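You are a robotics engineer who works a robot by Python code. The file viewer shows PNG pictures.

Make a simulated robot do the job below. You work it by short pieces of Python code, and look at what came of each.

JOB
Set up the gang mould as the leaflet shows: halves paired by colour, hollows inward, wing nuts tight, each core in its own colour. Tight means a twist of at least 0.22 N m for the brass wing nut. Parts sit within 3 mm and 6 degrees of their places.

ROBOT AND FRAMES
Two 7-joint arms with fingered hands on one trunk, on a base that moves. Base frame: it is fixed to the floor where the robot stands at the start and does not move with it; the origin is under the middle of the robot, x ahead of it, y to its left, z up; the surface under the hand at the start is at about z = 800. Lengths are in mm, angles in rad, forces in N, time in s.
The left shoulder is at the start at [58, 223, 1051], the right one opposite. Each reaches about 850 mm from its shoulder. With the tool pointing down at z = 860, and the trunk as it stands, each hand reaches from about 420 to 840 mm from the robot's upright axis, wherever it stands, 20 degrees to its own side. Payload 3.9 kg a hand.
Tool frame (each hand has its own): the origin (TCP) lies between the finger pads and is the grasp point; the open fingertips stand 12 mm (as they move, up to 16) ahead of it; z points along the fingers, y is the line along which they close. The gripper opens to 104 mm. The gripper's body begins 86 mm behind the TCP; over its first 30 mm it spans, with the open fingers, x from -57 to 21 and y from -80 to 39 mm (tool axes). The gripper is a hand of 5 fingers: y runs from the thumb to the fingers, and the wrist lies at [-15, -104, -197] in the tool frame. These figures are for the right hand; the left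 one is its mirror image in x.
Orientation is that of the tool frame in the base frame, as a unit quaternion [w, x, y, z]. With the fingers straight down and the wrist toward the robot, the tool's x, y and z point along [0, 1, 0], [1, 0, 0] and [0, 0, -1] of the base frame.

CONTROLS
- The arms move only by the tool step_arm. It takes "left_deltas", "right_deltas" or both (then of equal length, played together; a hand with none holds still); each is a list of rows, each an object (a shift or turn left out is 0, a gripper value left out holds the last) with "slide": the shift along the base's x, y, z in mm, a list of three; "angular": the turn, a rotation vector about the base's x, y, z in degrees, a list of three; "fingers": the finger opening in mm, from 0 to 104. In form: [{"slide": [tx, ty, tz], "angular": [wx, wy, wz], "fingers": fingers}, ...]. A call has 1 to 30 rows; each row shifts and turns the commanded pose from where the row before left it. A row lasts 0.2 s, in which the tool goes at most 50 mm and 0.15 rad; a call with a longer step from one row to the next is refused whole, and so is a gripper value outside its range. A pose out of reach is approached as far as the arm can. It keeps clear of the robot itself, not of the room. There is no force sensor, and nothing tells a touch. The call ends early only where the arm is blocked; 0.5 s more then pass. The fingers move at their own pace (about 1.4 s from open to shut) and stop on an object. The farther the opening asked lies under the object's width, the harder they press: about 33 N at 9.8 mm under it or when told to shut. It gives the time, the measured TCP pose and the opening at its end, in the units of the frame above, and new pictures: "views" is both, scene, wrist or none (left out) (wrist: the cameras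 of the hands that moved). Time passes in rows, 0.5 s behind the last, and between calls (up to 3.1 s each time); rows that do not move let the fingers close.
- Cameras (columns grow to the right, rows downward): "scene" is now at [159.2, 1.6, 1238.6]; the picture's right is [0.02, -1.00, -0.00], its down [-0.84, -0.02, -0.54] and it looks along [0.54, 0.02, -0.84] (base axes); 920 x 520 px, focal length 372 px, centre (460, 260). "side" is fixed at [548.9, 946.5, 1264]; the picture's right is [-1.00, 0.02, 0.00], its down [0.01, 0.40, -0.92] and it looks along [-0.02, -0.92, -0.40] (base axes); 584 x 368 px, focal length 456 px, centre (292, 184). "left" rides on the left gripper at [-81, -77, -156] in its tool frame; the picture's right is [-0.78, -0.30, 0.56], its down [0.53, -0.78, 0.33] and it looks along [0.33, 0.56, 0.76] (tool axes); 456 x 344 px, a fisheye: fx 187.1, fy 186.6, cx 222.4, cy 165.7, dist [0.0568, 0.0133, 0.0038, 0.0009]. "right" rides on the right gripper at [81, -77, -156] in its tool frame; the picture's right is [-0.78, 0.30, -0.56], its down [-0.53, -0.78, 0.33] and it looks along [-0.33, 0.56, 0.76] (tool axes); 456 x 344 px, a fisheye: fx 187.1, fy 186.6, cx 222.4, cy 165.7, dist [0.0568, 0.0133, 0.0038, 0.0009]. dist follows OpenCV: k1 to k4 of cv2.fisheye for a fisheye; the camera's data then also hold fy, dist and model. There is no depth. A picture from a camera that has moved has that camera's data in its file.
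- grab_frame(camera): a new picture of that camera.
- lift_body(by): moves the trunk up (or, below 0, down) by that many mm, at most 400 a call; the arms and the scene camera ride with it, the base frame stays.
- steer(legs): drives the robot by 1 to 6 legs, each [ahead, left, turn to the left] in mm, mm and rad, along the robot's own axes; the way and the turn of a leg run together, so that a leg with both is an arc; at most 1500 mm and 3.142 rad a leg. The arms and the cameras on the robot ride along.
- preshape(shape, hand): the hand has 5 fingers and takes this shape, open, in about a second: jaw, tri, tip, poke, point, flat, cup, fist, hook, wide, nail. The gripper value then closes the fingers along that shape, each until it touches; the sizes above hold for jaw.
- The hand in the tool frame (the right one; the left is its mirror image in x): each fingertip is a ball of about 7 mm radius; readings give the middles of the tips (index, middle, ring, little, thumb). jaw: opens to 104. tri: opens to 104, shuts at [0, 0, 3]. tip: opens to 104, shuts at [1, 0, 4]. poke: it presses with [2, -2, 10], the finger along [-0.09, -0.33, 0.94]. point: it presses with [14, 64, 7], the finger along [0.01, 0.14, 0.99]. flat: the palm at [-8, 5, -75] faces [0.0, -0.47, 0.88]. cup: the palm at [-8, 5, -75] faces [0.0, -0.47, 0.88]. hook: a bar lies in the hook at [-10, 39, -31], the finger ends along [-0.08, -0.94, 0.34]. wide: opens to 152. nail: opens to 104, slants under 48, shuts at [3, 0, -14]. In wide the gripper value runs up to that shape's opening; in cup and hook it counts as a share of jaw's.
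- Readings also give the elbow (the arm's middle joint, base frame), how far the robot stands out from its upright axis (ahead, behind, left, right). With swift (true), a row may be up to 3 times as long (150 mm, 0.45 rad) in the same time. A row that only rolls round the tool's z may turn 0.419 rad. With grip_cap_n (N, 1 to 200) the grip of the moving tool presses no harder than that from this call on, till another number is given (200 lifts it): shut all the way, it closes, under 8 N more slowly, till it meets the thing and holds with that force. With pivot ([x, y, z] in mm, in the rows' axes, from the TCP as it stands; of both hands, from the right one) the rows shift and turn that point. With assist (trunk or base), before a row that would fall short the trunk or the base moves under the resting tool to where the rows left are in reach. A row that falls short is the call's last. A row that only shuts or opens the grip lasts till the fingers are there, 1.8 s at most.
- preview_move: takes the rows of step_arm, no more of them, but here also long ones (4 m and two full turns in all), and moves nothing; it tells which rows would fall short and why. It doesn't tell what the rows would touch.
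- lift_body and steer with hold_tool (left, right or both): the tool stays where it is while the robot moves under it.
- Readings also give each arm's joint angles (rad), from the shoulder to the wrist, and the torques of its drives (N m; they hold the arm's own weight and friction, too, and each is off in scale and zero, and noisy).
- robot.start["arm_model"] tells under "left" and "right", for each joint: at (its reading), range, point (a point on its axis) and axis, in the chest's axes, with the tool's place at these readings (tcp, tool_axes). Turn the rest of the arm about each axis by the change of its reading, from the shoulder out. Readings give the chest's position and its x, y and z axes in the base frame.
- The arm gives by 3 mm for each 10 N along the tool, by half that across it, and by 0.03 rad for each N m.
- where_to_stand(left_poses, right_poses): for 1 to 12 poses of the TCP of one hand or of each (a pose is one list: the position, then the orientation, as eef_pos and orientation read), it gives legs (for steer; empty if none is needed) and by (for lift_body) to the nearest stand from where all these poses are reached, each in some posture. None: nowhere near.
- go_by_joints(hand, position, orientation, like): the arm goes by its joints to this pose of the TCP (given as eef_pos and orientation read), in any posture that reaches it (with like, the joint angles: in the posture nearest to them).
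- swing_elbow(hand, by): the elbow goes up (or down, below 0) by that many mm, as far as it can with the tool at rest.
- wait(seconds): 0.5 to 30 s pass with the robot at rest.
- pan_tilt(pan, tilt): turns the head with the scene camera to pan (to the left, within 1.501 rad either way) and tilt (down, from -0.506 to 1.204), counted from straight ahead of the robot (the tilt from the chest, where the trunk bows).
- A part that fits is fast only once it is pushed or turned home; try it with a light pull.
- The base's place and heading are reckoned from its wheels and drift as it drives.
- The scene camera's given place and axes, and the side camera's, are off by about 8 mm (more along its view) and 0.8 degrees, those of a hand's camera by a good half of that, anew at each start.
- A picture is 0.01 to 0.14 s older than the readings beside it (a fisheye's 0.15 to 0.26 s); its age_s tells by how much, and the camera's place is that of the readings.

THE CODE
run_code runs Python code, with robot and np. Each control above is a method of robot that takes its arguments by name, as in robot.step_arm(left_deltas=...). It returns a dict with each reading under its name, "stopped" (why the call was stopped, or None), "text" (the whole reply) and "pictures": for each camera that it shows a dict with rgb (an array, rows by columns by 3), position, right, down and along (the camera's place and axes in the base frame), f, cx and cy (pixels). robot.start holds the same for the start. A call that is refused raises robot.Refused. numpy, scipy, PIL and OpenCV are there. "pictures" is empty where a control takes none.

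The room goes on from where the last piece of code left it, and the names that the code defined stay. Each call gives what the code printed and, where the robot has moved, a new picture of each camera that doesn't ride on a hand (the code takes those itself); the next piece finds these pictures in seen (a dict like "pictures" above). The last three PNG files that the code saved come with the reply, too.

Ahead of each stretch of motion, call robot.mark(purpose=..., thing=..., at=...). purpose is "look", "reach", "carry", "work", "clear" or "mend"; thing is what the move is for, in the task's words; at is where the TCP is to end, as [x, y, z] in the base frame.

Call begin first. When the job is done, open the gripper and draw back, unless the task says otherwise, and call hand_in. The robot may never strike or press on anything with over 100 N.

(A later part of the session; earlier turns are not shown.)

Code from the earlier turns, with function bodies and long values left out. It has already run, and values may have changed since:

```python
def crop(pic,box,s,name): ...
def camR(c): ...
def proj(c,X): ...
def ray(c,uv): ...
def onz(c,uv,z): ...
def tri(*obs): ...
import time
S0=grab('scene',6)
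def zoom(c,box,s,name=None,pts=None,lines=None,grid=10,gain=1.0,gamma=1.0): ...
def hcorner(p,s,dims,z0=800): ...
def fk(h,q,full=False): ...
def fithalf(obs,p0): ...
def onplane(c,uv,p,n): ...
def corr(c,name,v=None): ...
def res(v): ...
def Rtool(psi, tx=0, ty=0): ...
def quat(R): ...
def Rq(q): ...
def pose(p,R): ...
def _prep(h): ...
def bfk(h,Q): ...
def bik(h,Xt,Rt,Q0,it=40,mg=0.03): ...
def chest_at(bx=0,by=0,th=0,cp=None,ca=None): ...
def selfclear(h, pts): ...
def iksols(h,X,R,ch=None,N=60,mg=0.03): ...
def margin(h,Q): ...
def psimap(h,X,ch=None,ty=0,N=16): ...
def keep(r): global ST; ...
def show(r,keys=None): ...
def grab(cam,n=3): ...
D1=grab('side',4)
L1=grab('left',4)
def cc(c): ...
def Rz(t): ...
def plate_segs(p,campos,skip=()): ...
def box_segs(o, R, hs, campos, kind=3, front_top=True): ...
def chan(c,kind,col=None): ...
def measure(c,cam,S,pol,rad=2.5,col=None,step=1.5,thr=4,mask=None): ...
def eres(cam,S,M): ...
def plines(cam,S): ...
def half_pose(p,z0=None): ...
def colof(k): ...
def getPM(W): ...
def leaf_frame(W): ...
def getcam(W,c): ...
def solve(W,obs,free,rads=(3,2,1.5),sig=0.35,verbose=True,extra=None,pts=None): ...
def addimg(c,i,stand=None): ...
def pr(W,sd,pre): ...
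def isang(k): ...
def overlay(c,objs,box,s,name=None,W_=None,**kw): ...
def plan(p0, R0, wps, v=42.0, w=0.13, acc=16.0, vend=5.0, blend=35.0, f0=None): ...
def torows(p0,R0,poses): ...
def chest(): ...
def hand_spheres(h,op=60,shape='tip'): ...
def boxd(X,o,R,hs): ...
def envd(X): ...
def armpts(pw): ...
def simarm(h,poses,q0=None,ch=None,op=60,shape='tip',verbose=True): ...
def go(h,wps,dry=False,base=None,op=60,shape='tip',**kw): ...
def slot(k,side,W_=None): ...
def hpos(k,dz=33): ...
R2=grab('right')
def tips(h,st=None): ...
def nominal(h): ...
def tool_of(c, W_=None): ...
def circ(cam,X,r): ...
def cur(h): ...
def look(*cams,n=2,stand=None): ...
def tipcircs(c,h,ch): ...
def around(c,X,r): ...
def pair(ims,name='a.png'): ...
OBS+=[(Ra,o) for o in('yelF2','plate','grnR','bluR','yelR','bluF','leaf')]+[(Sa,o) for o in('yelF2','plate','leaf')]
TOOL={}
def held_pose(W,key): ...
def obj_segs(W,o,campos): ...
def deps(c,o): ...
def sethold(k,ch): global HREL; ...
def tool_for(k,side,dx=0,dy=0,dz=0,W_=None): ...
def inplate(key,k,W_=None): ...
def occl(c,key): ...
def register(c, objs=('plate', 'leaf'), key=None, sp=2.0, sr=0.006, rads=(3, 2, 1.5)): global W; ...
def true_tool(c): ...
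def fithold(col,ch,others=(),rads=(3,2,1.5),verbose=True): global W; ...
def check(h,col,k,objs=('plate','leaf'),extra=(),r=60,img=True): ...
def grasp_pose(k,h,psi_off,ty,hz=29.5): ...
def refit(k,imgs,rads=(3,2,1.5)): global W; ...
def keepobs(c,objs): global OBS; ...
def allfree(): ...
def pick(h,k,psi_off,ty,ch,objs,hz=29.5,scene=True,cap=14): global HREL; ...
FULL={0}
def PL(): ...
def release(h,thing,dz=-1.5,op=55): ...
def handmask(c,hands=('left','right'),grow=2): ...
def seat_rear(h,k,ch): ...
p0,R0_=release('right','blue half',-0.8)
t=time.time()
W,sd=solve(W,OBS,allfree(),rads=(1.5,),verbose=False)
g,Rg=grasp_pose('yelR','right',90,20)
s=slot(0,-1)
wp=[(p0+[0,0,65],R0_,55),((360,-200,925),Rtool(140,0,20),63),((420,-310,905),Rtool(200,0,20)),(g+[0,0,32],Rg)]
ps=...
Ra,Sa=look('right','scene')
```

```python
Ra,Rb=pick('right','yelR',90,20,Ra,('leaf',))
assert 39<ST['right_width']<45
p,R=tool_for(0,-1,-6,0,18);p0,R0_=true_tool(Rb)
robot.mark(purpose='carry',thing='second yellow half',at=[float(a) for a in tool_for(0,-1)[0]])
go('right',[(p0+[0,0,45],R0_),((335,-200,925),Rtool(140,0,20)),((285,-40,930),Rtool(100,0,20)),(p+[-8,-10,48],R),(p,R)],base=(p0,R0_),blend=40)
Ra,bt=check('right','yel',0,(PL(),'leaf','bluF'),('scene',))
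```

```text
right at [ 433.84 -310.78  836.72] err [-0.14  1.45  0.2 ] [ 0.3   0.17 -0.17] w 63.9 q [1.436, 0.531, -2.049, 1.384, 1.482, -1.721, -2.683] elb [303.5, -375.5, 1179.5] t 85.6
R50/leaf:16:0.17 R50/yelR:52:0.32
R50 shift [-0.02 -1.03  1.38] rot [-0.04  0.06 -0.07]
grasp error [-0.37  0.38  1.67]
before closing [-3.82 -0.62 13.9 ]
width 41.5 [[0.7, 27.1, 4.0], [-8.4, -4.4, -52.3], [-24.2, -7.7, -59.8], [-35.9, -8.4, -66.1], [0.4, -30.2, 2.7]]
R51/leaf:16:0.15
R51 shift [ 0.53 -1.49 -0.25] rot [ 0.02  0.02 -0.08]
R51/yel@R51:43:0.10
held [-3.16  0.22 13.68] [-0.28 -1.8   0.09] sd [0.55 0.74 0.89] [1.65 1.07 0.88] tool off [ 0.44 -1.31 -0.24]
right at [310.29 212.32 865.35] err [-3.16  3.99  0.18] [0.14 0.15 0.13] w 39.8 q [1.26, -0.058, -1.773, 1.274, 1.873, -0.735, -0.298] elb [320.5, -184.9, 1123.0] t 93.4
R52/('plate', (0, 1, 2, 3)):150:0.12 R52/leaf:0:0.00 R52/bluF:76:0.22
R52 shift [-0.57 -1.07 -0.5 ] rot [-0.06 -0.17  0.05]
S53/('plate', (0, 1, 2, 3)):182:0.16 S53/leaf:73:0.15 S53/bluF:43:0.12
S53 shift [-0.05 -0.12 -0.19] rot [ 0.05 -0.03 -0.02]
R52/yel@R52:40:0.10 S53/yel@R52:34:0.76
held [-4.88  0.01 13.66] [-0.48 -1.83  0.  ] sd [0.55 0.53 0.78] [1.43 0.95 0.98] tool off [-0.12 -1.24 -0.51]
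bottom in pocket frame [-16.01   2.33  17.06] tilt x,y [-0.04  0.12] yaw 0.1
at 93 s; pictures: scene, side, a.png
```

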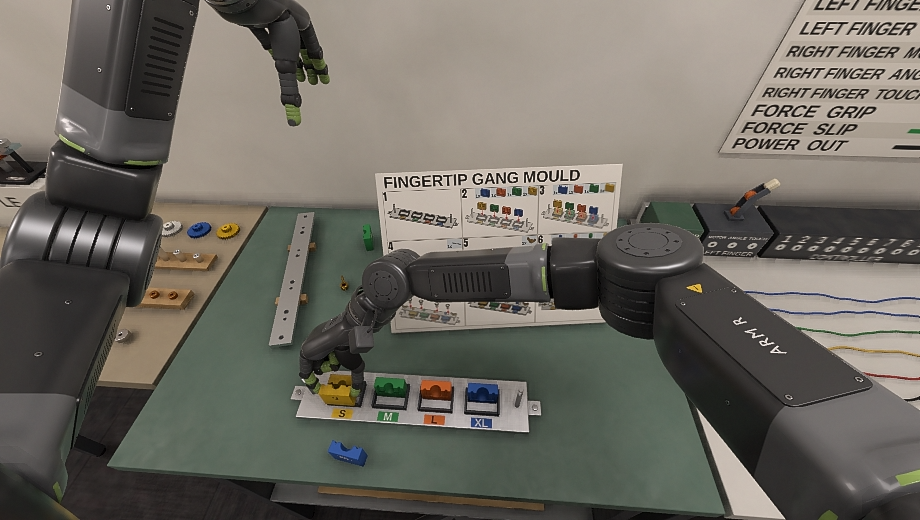

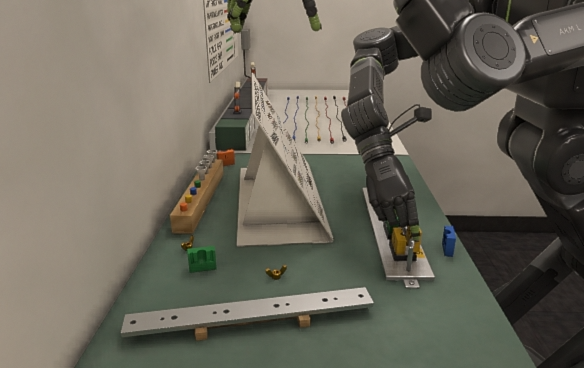

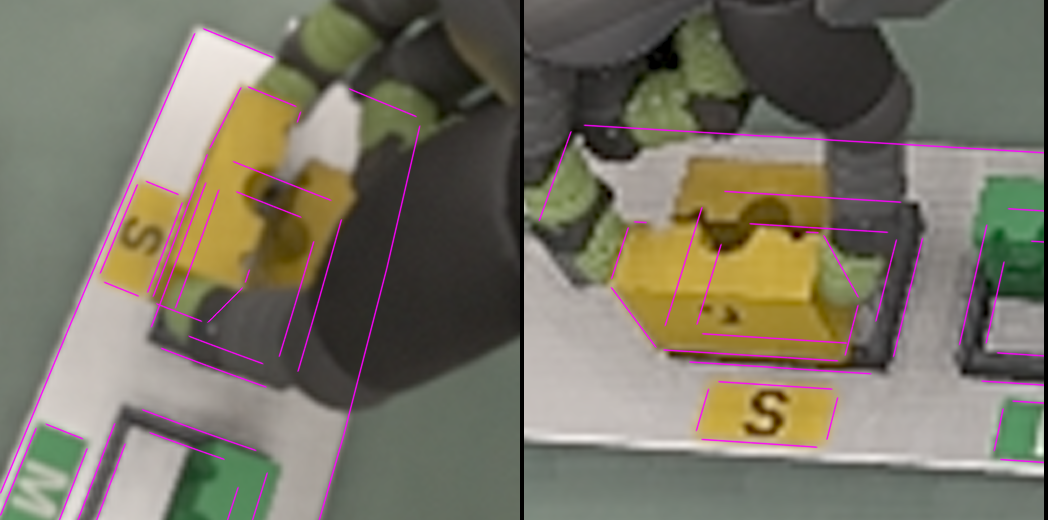

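```python
go('right',[tool_for(0,-1,0.4,0,14.5)],base=TOOL[Ra['id']],v=5,acc=4,vend=2)
Ra,bt=check('right','yel',0,(PL(),'leaf','bluF'),('scene',))
```

```text
right at [319.32 206.56 859.97] err [ 1.06 -1.66 -2.31] [-0.16  0.02  0.12] w 39.8 q [1.192, -0.044, -1.679, 1.246, 1.791, -0.813, -0.318] elb [314.6, -186.7, 1104.7] t 94.5
R54/('plate', (0, 1, 2, 3)):171:0.13 R54/leaf:0:0.00 R54/bluF:78:0.23
R54 shift [-1.04 -0.05  1.74] rot [ 0.08 -0.11 -0.01]
S55/('plate', (0, 1, 2, 3)):184:0.17 S55/leaf:76:0.14 S55/bluF:43:0.11
S55 shift [-0.09 -0.18 -0.19] rot [ 0.06 -0.03 -0.02]
R54/yel@R54:41:0.14 S55/yel@R54:34:0.61
held [-4.69  0.19 13.84] [-0.25 -1.59 -0.27] sd [0.51 0.56 0.76] [1.48 1.06 0.84] tool off [-0.72  0.2   1.89]
bottom in pocket frame [-7.65 -1.22 13.99] tilt x,y [ 0.15 -0.16] yaw -0.2
at 94 s; pictures: scene, side, a.png
```

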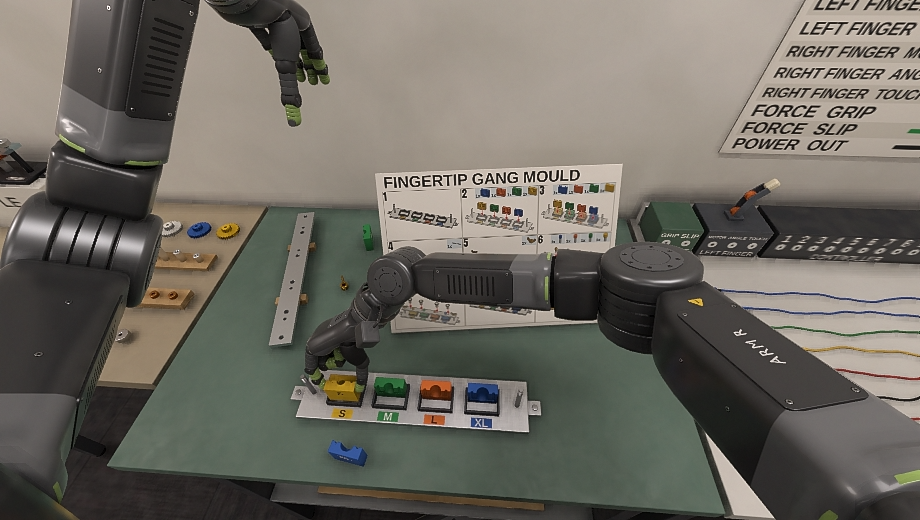

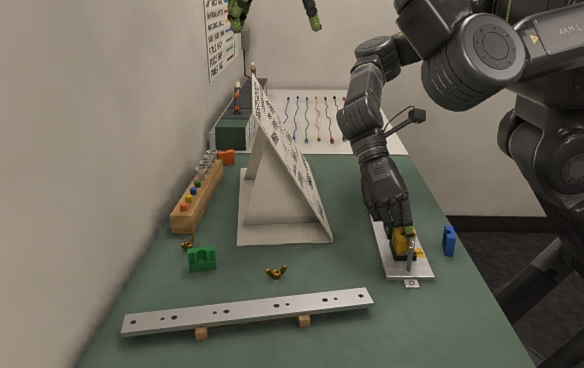

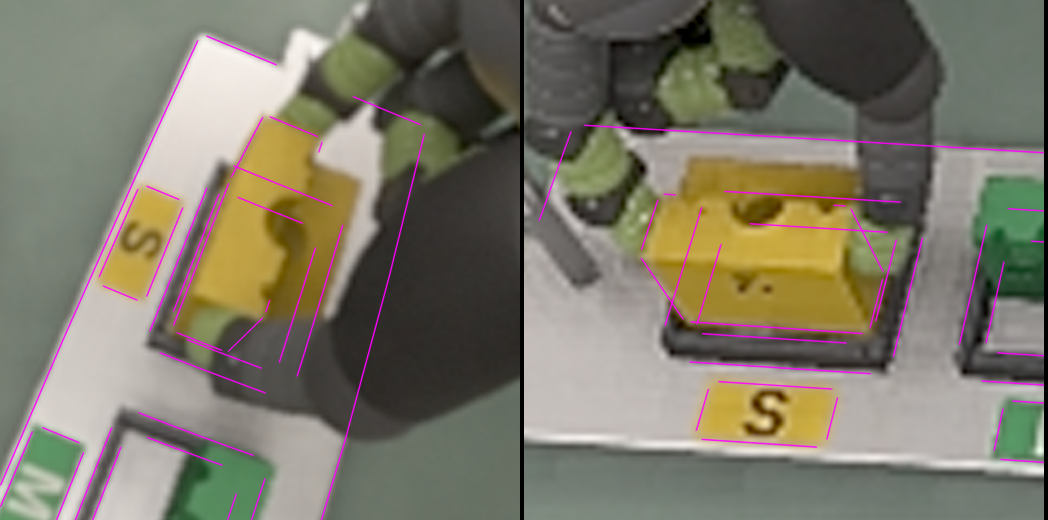

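```python
def down(h,dx,dy,dz,n=4):
    d=Rz(W['p_th'])@[dx,dy,0];rows=[{'slide':[float(d[0]),float(d[1]),-1.5]}]+[{'slide':[0,0,float((dz+1.5)/n)]} for i in range(n)]
    r=keep(robot.step_arm(**{h+'_deltas':rows}))
    if r['stopped']:print(r['text'])
down('right',-0.2,0.8,-15.5)
Ra,bt=check('right','yel',0,(PL(),'leaf','bluF'),('scene',))
```

```text
R56/('plate', (0, 1, 2, 3)):171:0.12 R56/leaf:0:0.00 R56/bluF:83:0.24
R56 shift [-1.12 -0.17  3.09] rot [ 0.04 -0.11  0.11]
S57/('plate', (0, 1, 2, 3)):184:0.17 S57/leaf:82:0.15 S57/bluF:43:0.08
S57 shift [-0.12 -0.   -0.29] rot [ 0.05 -0.04 -0.02]
R56/yel@R56:42:0.26 S57/yel@R56:33:0.74
held [-4.13  0.42 13.25] [ 0.59 -0.65 -0.51] sd [0.52 0.52 0.78] [1.4  1.03 0.95] tool off [-0.96  0.    3.18]
bottom in pocket frame [-8.3   0.56  2.03] tilt x,y [ 1.17 -1.04] yaw -0.4
at 96 s; pictures: scene, side, a.png
```

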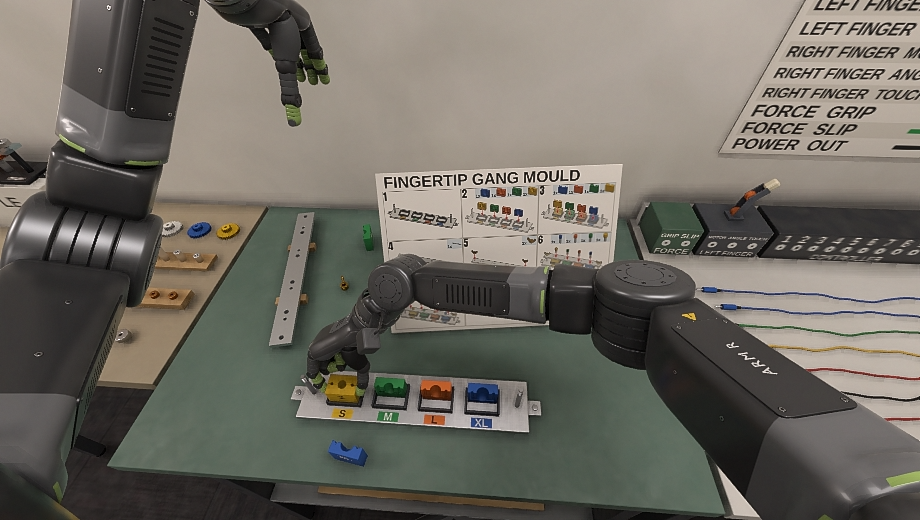

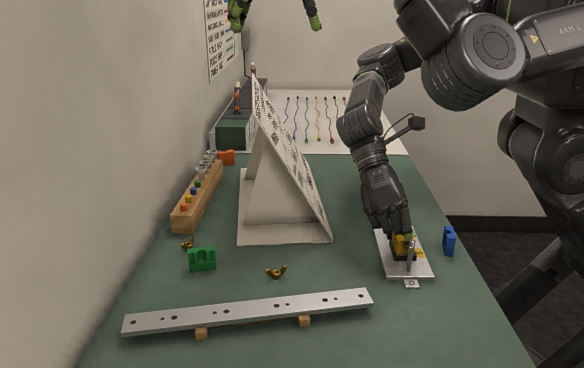

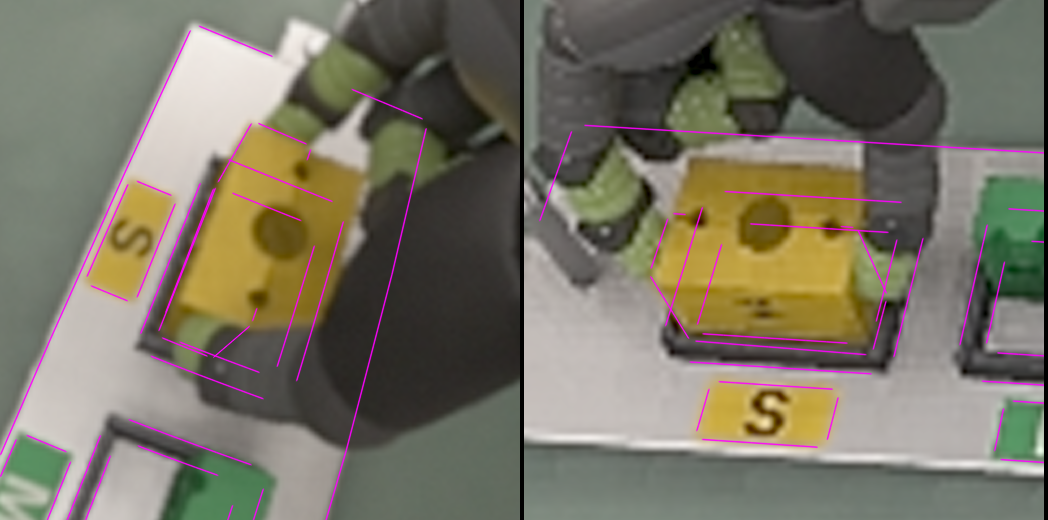

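```python
p0,R0_=release('right','second yellow half',-0.8,54)
g,Rg=grasp_pose('bluF','right',90,18);s=slot(3,-1)
wp=[(p0+[0,0,48],R0_,54),(g+[10,0,62],Rg,63),(g+[0,0,32],Rg)]
ps=go('right',wp+[(g,Rg),(g+[0,0,45],Rg),(s+[-35,20,80],Rtool(87,0,18)),(s+[-5,0,50],Rtool(87,0,18))],dry=True)
```

```text
sim: rows 15 max err 0.0 end q [ 1.29  0.63 -1.81  1.85  1.8  -0.72 -0.45] elbow [ 277. -398. 1149.] {('hand', 'table'): (29, 5, 9)}
every row is in reach
at 98 s; pictures: scene, side
```

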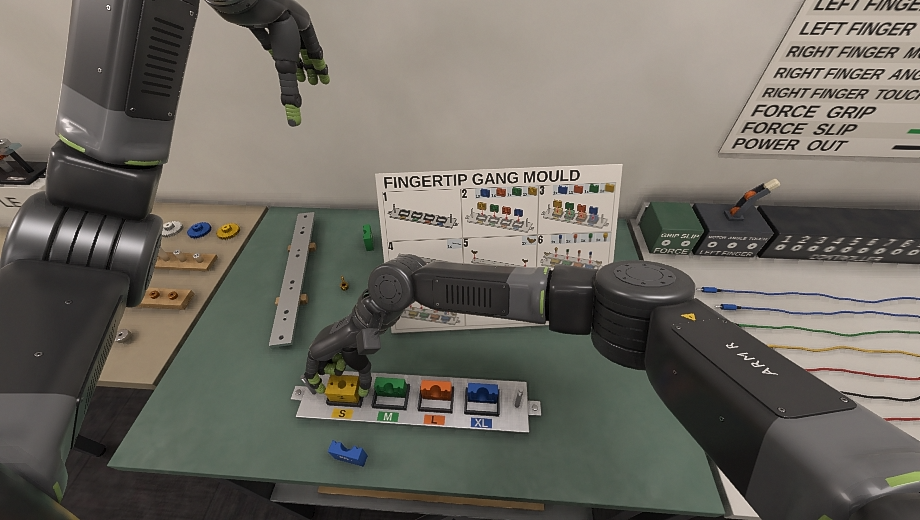

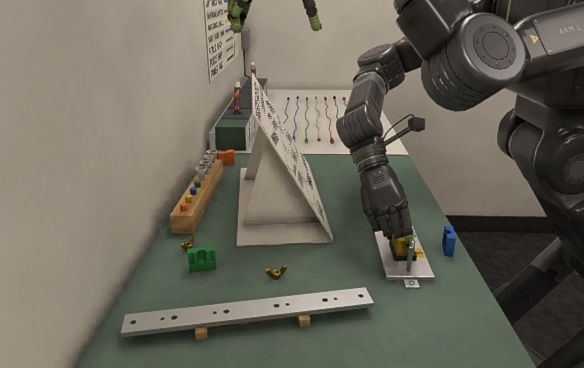

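```python
robot.mark(purpose='reach',thing='second blue half',at=[float(a) for a in g])
go('right',wp,f0=54,blend=25)
Ra,Sa=look('right','scene')
register(Ra,(PL(),));register(Sa,(PL(),'leaf'))
o_=np.array([W['bluF_x'],W['bluF_y']]);refit('bluF',(Ra,Sa))
pair([overlay(Ra,['bluF','plate'],(100,60,340,300),2.2,grid=0,gamma=.7),overlay(Sa,['bluF'],(290,360,400,480),4.4,grid=0,gamma=.7)],'b.png')
assert np.linalg.norm(o_-[W['bluF_x'],W['bluF_y']])<2
Ra,Rb=pick('right','bluF',90,18,Ra,(PL(),))
```

```text
right at [229.51 183.19 867.6 ] err [-1.83 -1.1  -0.94] [-0.24  0.28  0.07] w 63.2 q [1.218, 0.082, -1.801, 1.761, 1.154, -0.696, 0.51] elb [318.5, -230.7, 1111.9] t 99.5
R58/('plate', (0, 1, 2, 3)):49:0.11
R58 shift [1.22 0.22 1.28] rot [ 0.04 -0.27 -0.08]
S59/('plate', (0, 1, 2, 3)):116:0.14 S59/leaf:100:0.16
S59 shift [-0.02  0.14 -0.17] rot [ 0.05 -0.03 -0.04]
R58/bluF:36:0.11 S59/bluF:0:0.00
bluF_x=231.79(0.30), bluF_y=183.61(0.46), bluF_t=-12.36(0.92)
moved [ 1.   -0.28 -0.17]
right at [230.6  184.01 834.53] err [-1.74  0.   -2.01] [ 0.1   0.24 -0.16] w 63.2 q [1.169, 0.073, -1.847, 1.695, 1.126, -0.63, 0.483] elb [310.9, -229.5, 1094.7] t 100.8
R60/('plate', (0, 1, 2, 3)):51:0.10 R60/bluF:56:0.17
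R60 shift [ 1.23 -0.05 -0.65] rot [ 0.04 -0.07 -0.11]
grasp error [-0.17  0.01 -2.55]
before closing [-2.91 -0.49  9.75]
width 42.1 [[0.7, 26.3, 3.7], [-8.0, -4.6, -52.9], [-24.7, -7.1, -59.8], [-35.6, -7.7, -66.3], [0.3, -30.0, 3.1]]
R61/('plate', (0, 1, 2, 3)):67:0.12
R61 shift [0.41 0.37 0.16] rot [ 0.02 -0.04  0.05]
R61/blu@R61:42:0.13
held [-3.75 -0.83  9.68] [-0.15 -0.45 -0.03] sd [0.54 0.68 0.88] [1.67 1.14 0.99] tool off [0.46 0.47 0.21]
at 102 s; pictures: scene, side, b.png, a.png
```

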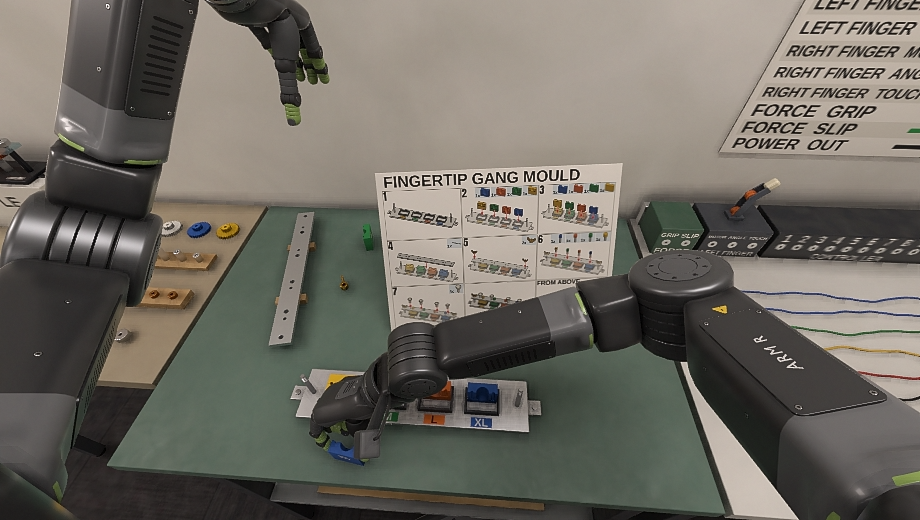

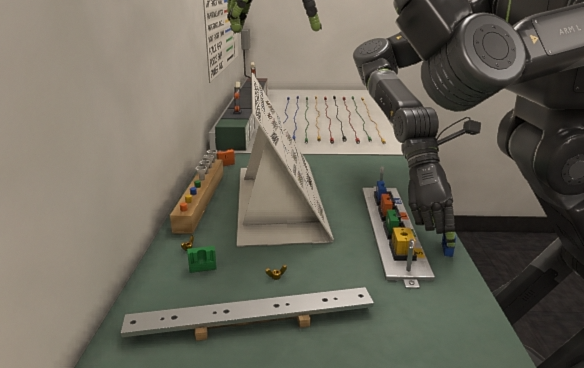

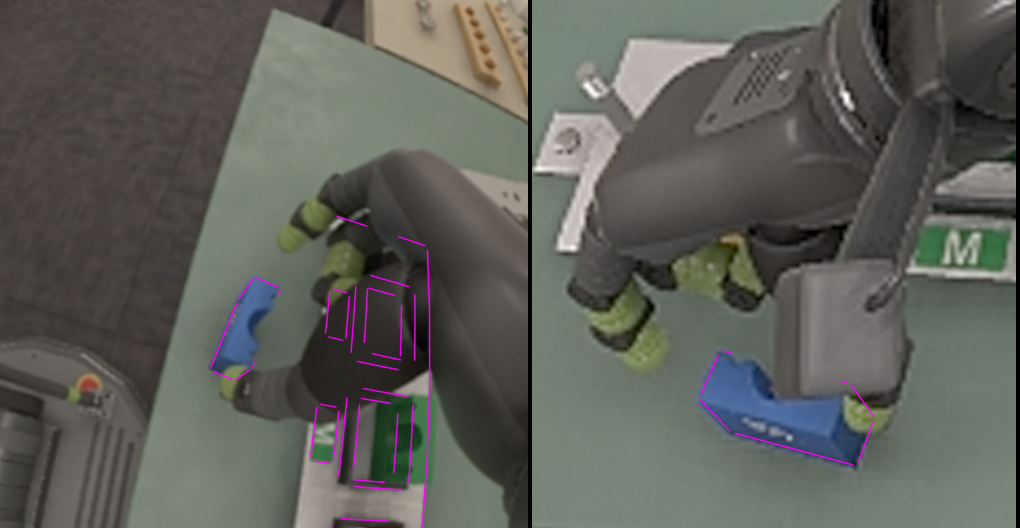

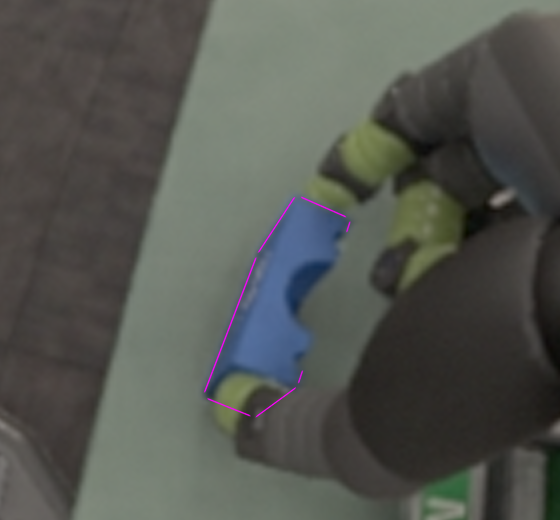

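```python
p,R=tool_for(3,-1,-3,0,16);p0,R0_=true_tool(Rb)
robot.mark(purpose='carry',thing='second blue half',at=[float(a) for a in tool_for(3,-1)[0]])
go('right',[(p0+[0,0,48],R0_),(p+[-28,15,28],R),(p+[-4,0,8],R),(p,R)],base=(p0,R0_),blend=30)
Ra,bt=check('right','blu',3,(PL(),'leaf'),('scene',))
```

```text
right at [301.06 -18.25 859.93] err [-0.39  0.39  0.28] [-0.02 -0.24  0.14] w 41.4 q [1.244, 0.623, -1.765, 1.831, 1.778, -0.752, -0.44] elb [273.0, -398.3, 1137.3] t 105.1
R62/('plate', (0, 1, 2, 3)):176:0.15 R62/leaf:29:0.08
R62 shift [-0.31 -0.85 -0.18] rot [-0.02 -0.2  -0.02]
S63/('plate', (0, 1, 2, 3)):187:0.14 S63/leaf:105:0.13
S63 shift [ 0.13 -0.16 -0.15] rot [ 0.04 -0.02 -0.02]
R62/blu@R62:42:0.19 S63/blu@R62:41:0.27
held [-4.15  0.25 10.28] [-0.41  0.57 -1.26] sd [0.49 0.44 0.63] [1.34 1.29 0.94] tool off [ 0.33 -0.91 -0.08]
bottom in pocket frame [-11.14   0.47  15.51] tilt x,y [0.58 0.26] yaw -1.1
at 105 s; pictures: scene, side, a.png
```

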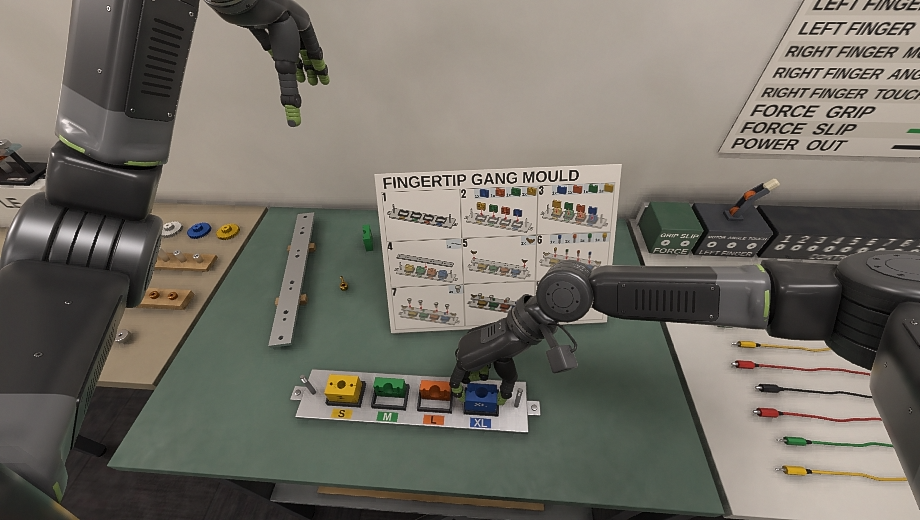

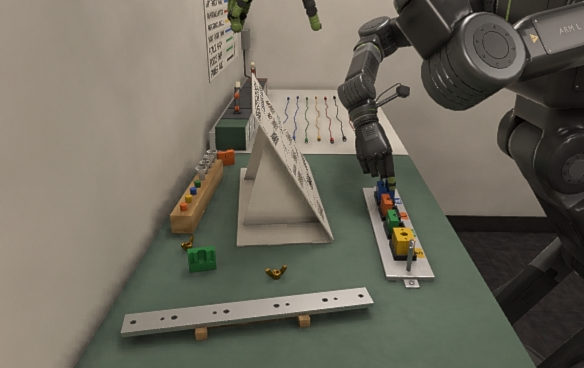

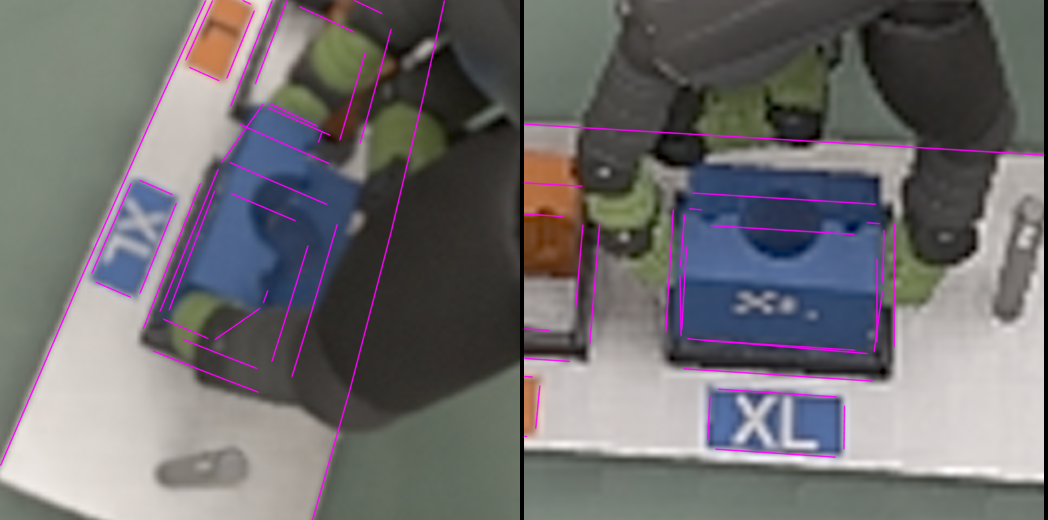

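```python
def seat_front(h,k,ch,dy=0):
    go(h,[tool_for(k,-1,0.4,dy,14.5),tool_for(k,-1,0.3,dy,7),tool_for(k,-1,0.2,dy,-1.5)],base=TOOL[ch['id']],v=4.5,acc=4,vend=2,blend=1.5)
seat_front('right',3,Ra)
Ra,bt=check('right','blu',3,(PL(),'leaf'),('scene',))
```

```text
right at [305.06 -18.27 843.93] err [0.87 1.68 1.1 ] [ 0.19  0.38 -0.16] w 40.8 q [1.227, 0.609, -1.782, 1.787, 1.805, -0.735, -0.515] elb [271.2, -392.8, 1129.3] t 106.4
R64/('plate', (0, 1, 2, 3)):178:0.14 R64/leaf:29:0.12
R64 shift [-1.02 -0.96  1.35] rot [ 0.04 -0.18  0.09]
S65/('plate', (0, 1, 2, 3)):187:0.19 S65/leaf:106:0.15
S65 shift [ 0.11 -0.18  0.03] rot [ 0.05 -0.01 -0.02]
R64/blu@R64:43:0.16 S65/blu@R64:39:0.97
held [-3.8  -0.5   9.47] [-0.29  1.17 -0.87] sd [0.53 0.46 0.67] [1.41 1.48 1.13] tool off [-0.59 -0.77  1.52]
bottom in pocket frame [-8.18  0.31  1.98] tilt x,y [ 0.81 -0.34] yaw 0.3
at 106 s; pictures: scene, side, a.png
```

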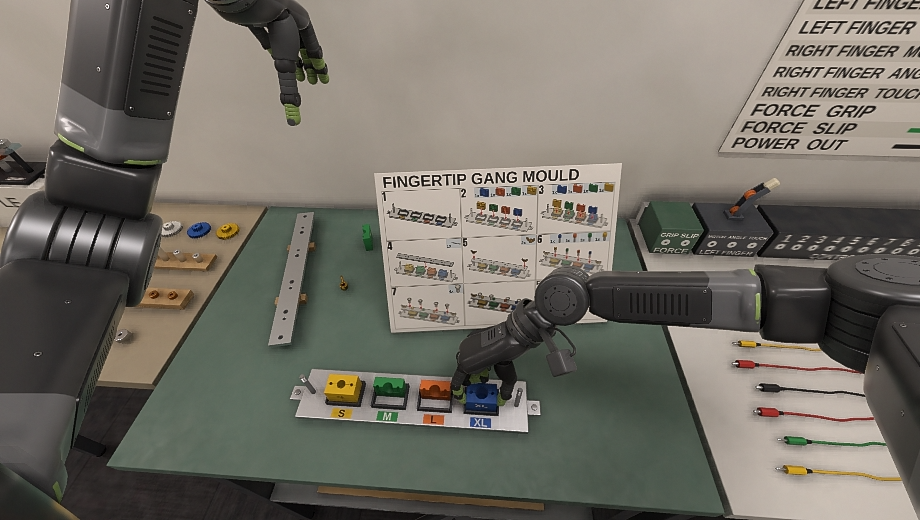

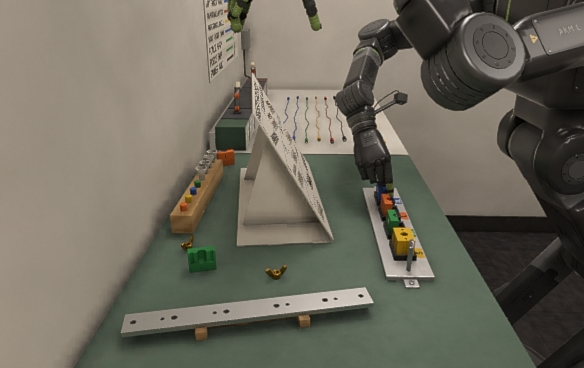

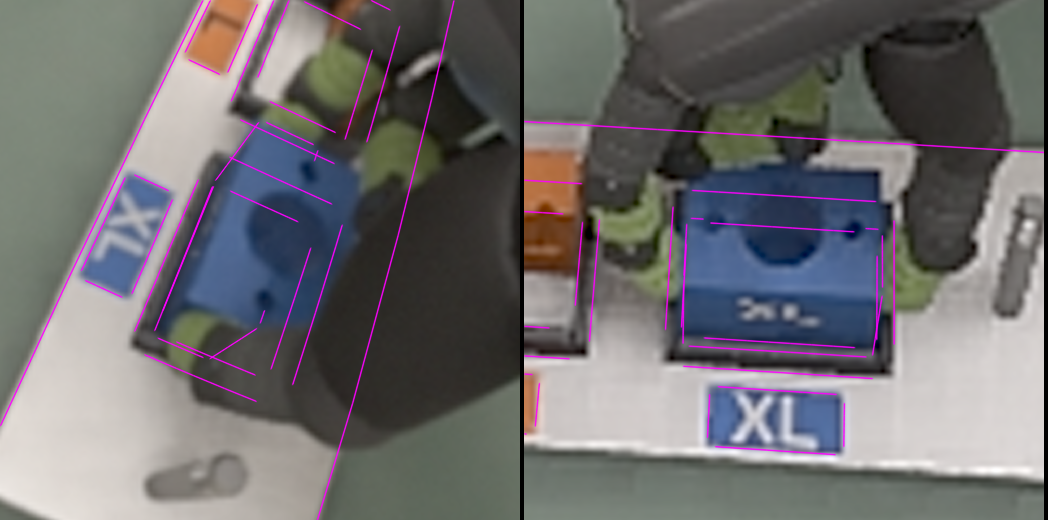

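```python
p0,R0_=release('right','second blue half',-1.2,54)
Sa=look('scene')
pair([zoom(Sa,(230,440,630,520),3.8,grid=20,gamma=.5)],'a.png')
zoom(R2,(60,60,230,344),3.5,'b.png',grid=20,gamma=.45)
gB,RB=grasp_pose('orB','right',90,20);gL,RL=grasp_pose('grnL','left',-90,-15)
print(Rtool(-93,0,-15)@[0,0,-1])
for nm,kw in [('orB',dict(right_poses=[pose(gB,RB),pose(gB+[0,0,50],RB)])),('grnL',dict(left_poses=[pose(gL,RL),pose(gL+[0,0,50],RL)]))]+[(f'far{x}',dict(left_poses=[pose((x,230,850),Rtool(0))],right_poses=[pose((x,-330,850),Rtool(0))])) for x in (800,850,900,950)]:
    print(nm,robot.where_to_stand(**kw)['text'].replace('\n',' '))
```

```text
[ 0.26 -0.01  0.97]
orB legs: [[75.0, 0.0, 0.0], [0.0, 0.0, 0.262]] by: -200.0
grnL legs: [[75.0, 0.0, 0.0]] by: -100.0
far800 legs: [[75.0, 0.0, 0.0]] by: -200.0
far850 legs: None by: None
far900 legs: None by: None
far950 legs: None by: None
at 108 s; pictures: scene, side, a.png, b.png
```

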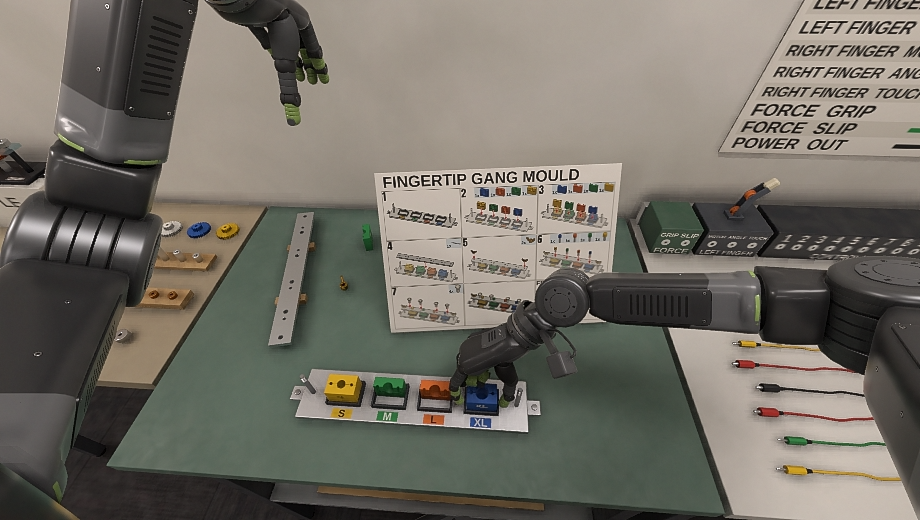

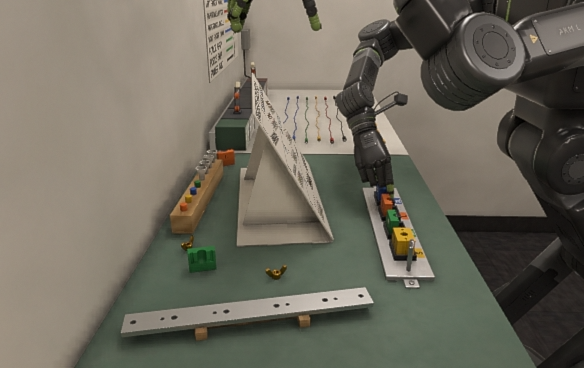

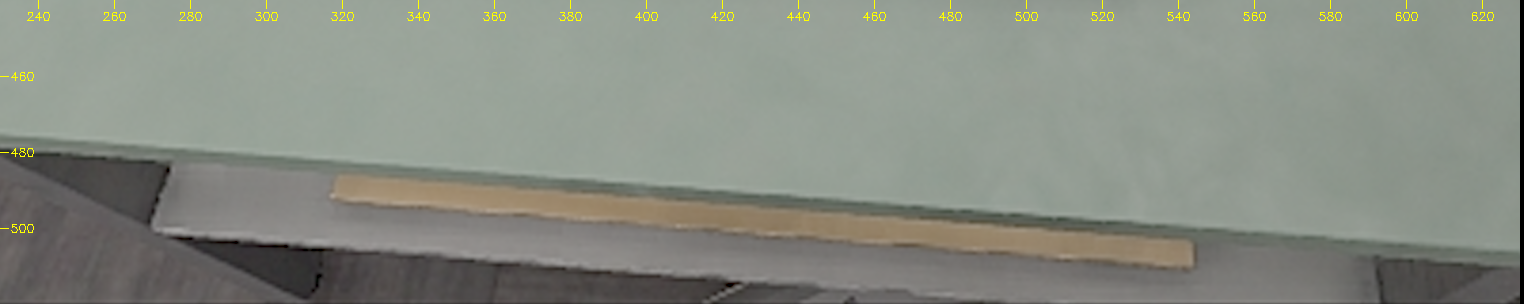

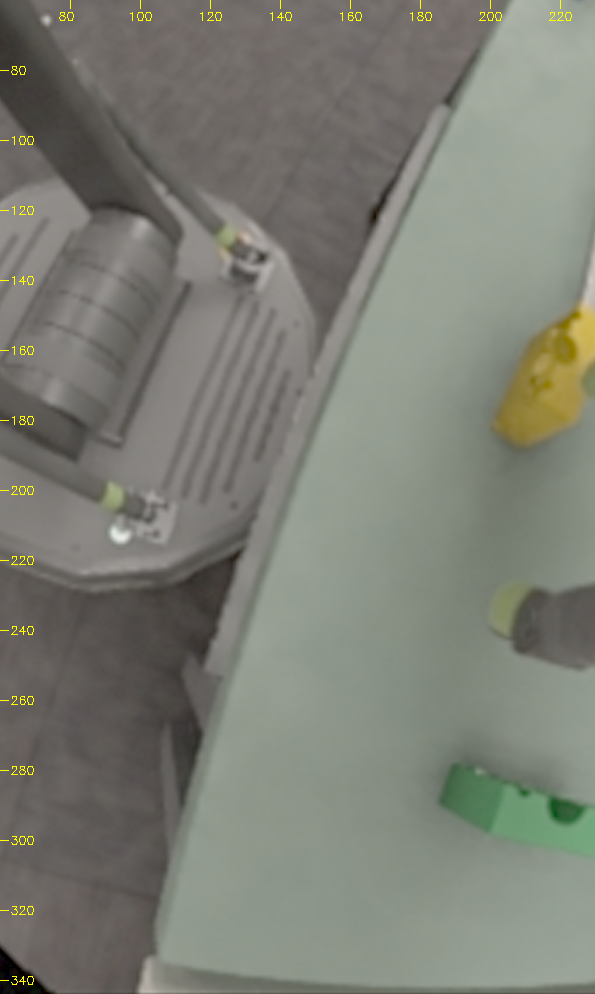

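```python
cR=getcam(W,R2);cS=getcam(W,Sa);cS0=getcam(W,S0)
zoom(R2,(10,80,170,300),5,'a.png',grid=10,gamma=.4)
pair([zoom(S0,(240,435,700,520),3.4,grid=20,gamma=.4)],'b.png')
print('table edge',[onz(cS,uv,W['zt']).round() for uv in[(108,465),(230,476),(620,505),(722,513)]])
for z in(780,600,300,0):print(z,'left leg line',onz(cS,(230,481),z).round(),onz(cS,(312,519),z).round(),onz(cS,(314,506),z).round())
print('drawer',[(z,onz(cS,(270,500.5),z).round(),onz(cS,(274.5,483),z).round(),onz(cS,(592,508),z).round()) for z in(780,700,600)])
print(tri((cS,(270,500.5)),(cR,(186,90))))
```

```text
table edge [array([215., 556., 804.]), array([203., 360., 804.]), array([ 173., -214.,  804.]), array([ 165., -353.,  804.])]
780 left leg line [201. 371. 780.] [154. 229. 780.] [170. 231. 780.]
600 left leg line [236. 472. 600.] [176. 292. 600.] [196. 294. 600.]
300 left leg line [294. 642. 300.] [212. 396. 300.] [240. 399. 300.]
0 left leg line [352. 811.   0.] [249. 500.   0.] [284. 503.   0.]
drawer [(780, array([176., 299., 780.]), array([199., 300., 780.]), array([ 172., -180.,  780.])), (700, array([188., 335., 700.]), array([214., 337., 700.]), array([ 184., -203.,  700.])), (600, array([204., 381., 600.]), array([233., 383., 600.]), array([ 199., -231.,  600.]))]
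(array([243.49, 493.45, 352.57]), [array([ 0.1, -0.5]), array([-0.2, -0.1])])
at 108 s; pictures: a.png, b.png
```

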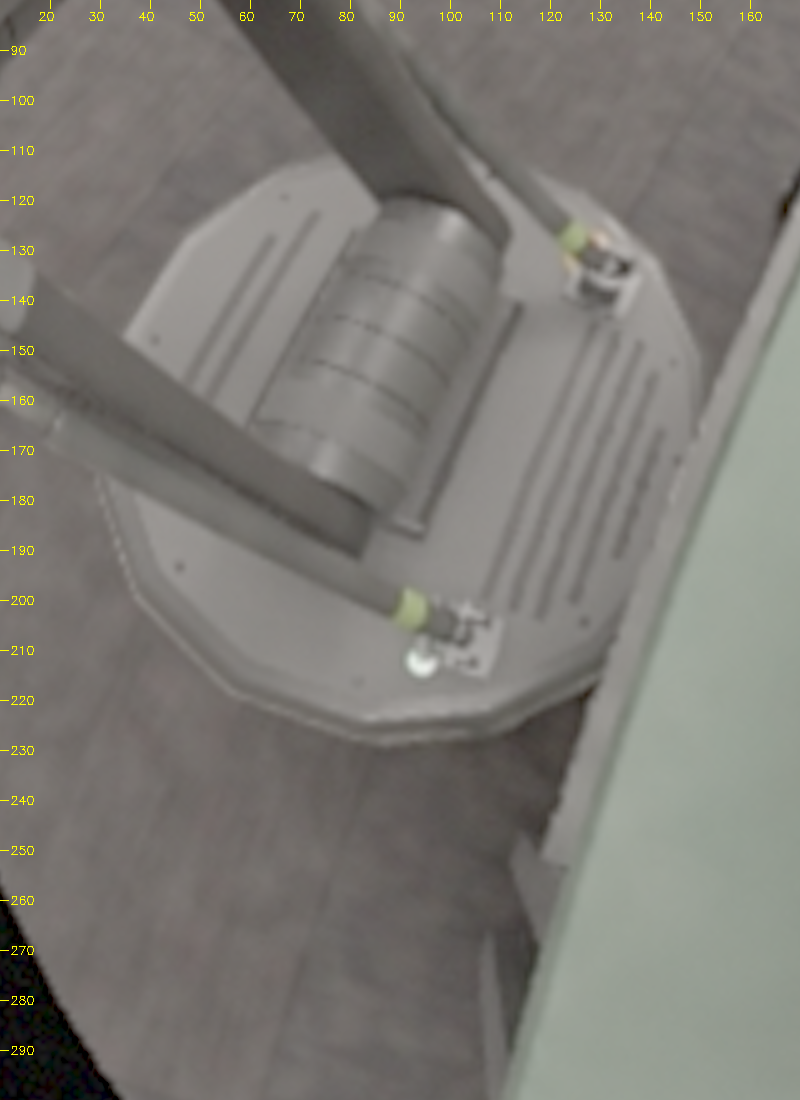

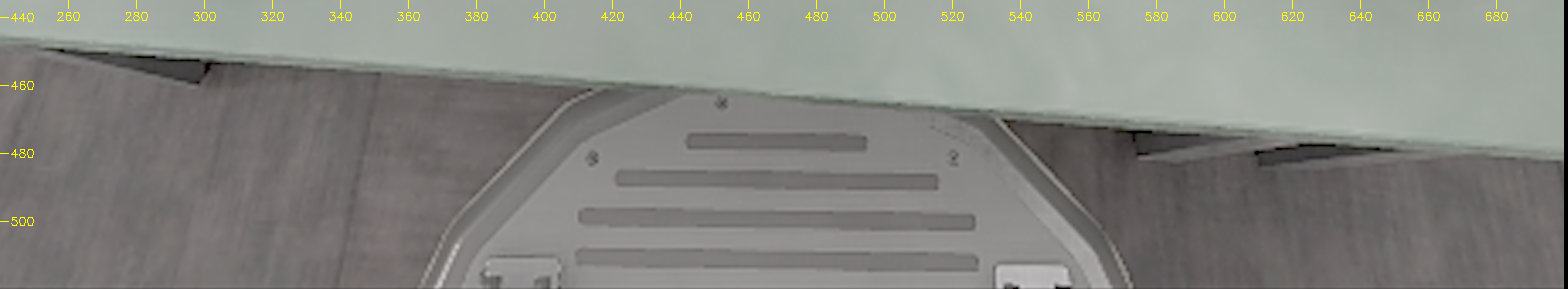

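```python
print('screws',tri((cR,(144.7,152.5)),(cS0,(414,481.5))),tri((cR,(127,204.5)),(cS0,(520.5,481.5))))
for z in (230,):
    print('outline',[onz(cR,uv,z).round() for uv in[(150,153),(142,132),(128,119),(108,227),(85,229),(56,219),(37,200),(35,147),(47,127)]])
    print('mounts',onz(cR,(131,137),z).round(),onz(cR,(104,208),z).round())
Lm=onz(cR,(131,137),230);Rm=onz(cR,(104,208),230)
print('right strut',[onplane(cR,uv,Rm,np.array([0,1,0.])).round() for uv in[(103,206),(92,201),(60,184),(20,162)]])
print('left strut',[onplane(cR,uv,Lm,np.array([0,1,0.])).round() for uv in[(131,134),(125,128),(105,108),(84,82)]])
print('shelf R',onz(cR,(118,252),352).round(),onz(cS,(400,511),352).round(),'box',[ (z,onz(cS,(317,491.5),z).round(),onz(cS,(544,510),z).round()) for z in (352,420)])
```

```text
screws (array([185.73, 125.63, 248.94]), [array([0.2, 0.1]), array([-0.1,  0.5])]) (array([ 188.08, -117.95,  252.63]), [array([0.3, 0.1]), array([0. , 0.6])])
outline [array([210., 143., 230.]), array([137., 229., 230.]), array([ 49., 263., 230.]), array([ 142., -223.,  230.]), array([  61., -258.,  230.]), array([ -55., -259.,  230.]), array([-149., -220.,  230.]), array([-256.,  -35.,  230.]), array([-257.,   63.,  230.])]
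mounts [100. 180. 230.] [ 105. -158.  230.]
right strut [array([ 102., -158.,  281.]), array([  60., -158.,  309.]), array([ -38., -158.,  411.]), array([-144., -158.,  487.])]
left strut [array([ 95., 180., 256.]), array([ 62., 180., 283.]), array([-38., 180., 363.]), array([-131.,  180.,  460.])]
shelf R [ 196. -297.  352.] [225. 167. 352.] box [(352, array([263., 381., 352.]), array([ 231., -183.,  352.])), (420, array([251., 358., 420.]), array([ 221., -172.,  420.]))]
at 108 s; pictures: none, as the robot has not moved
```

```python
pair([zoom(L1,(275,75,415,185),7,grid=10,gamma=.8),zoom(D1,(165,140,235,255),7,grid=10,gamma=.8)],'a.png')
pair([zoom(S0,(595,95,680,120),9,grid=0,gamma=.9),zoom(S0,(430,175,465,200),9,grid=0),zoom(S0,(545,100,572,120),9,grid=0)],'b.png')
R30=[c for c,o in OBS if c['id']=='R30'][0]
pair([zoom(R30,(0,60,150,300),4,grid=0),zoom(S0,(465,180,660,230),5,grid=0)],'c.png')
```

```text
at 108 s; pictures: a.png, b.png, c.png
```

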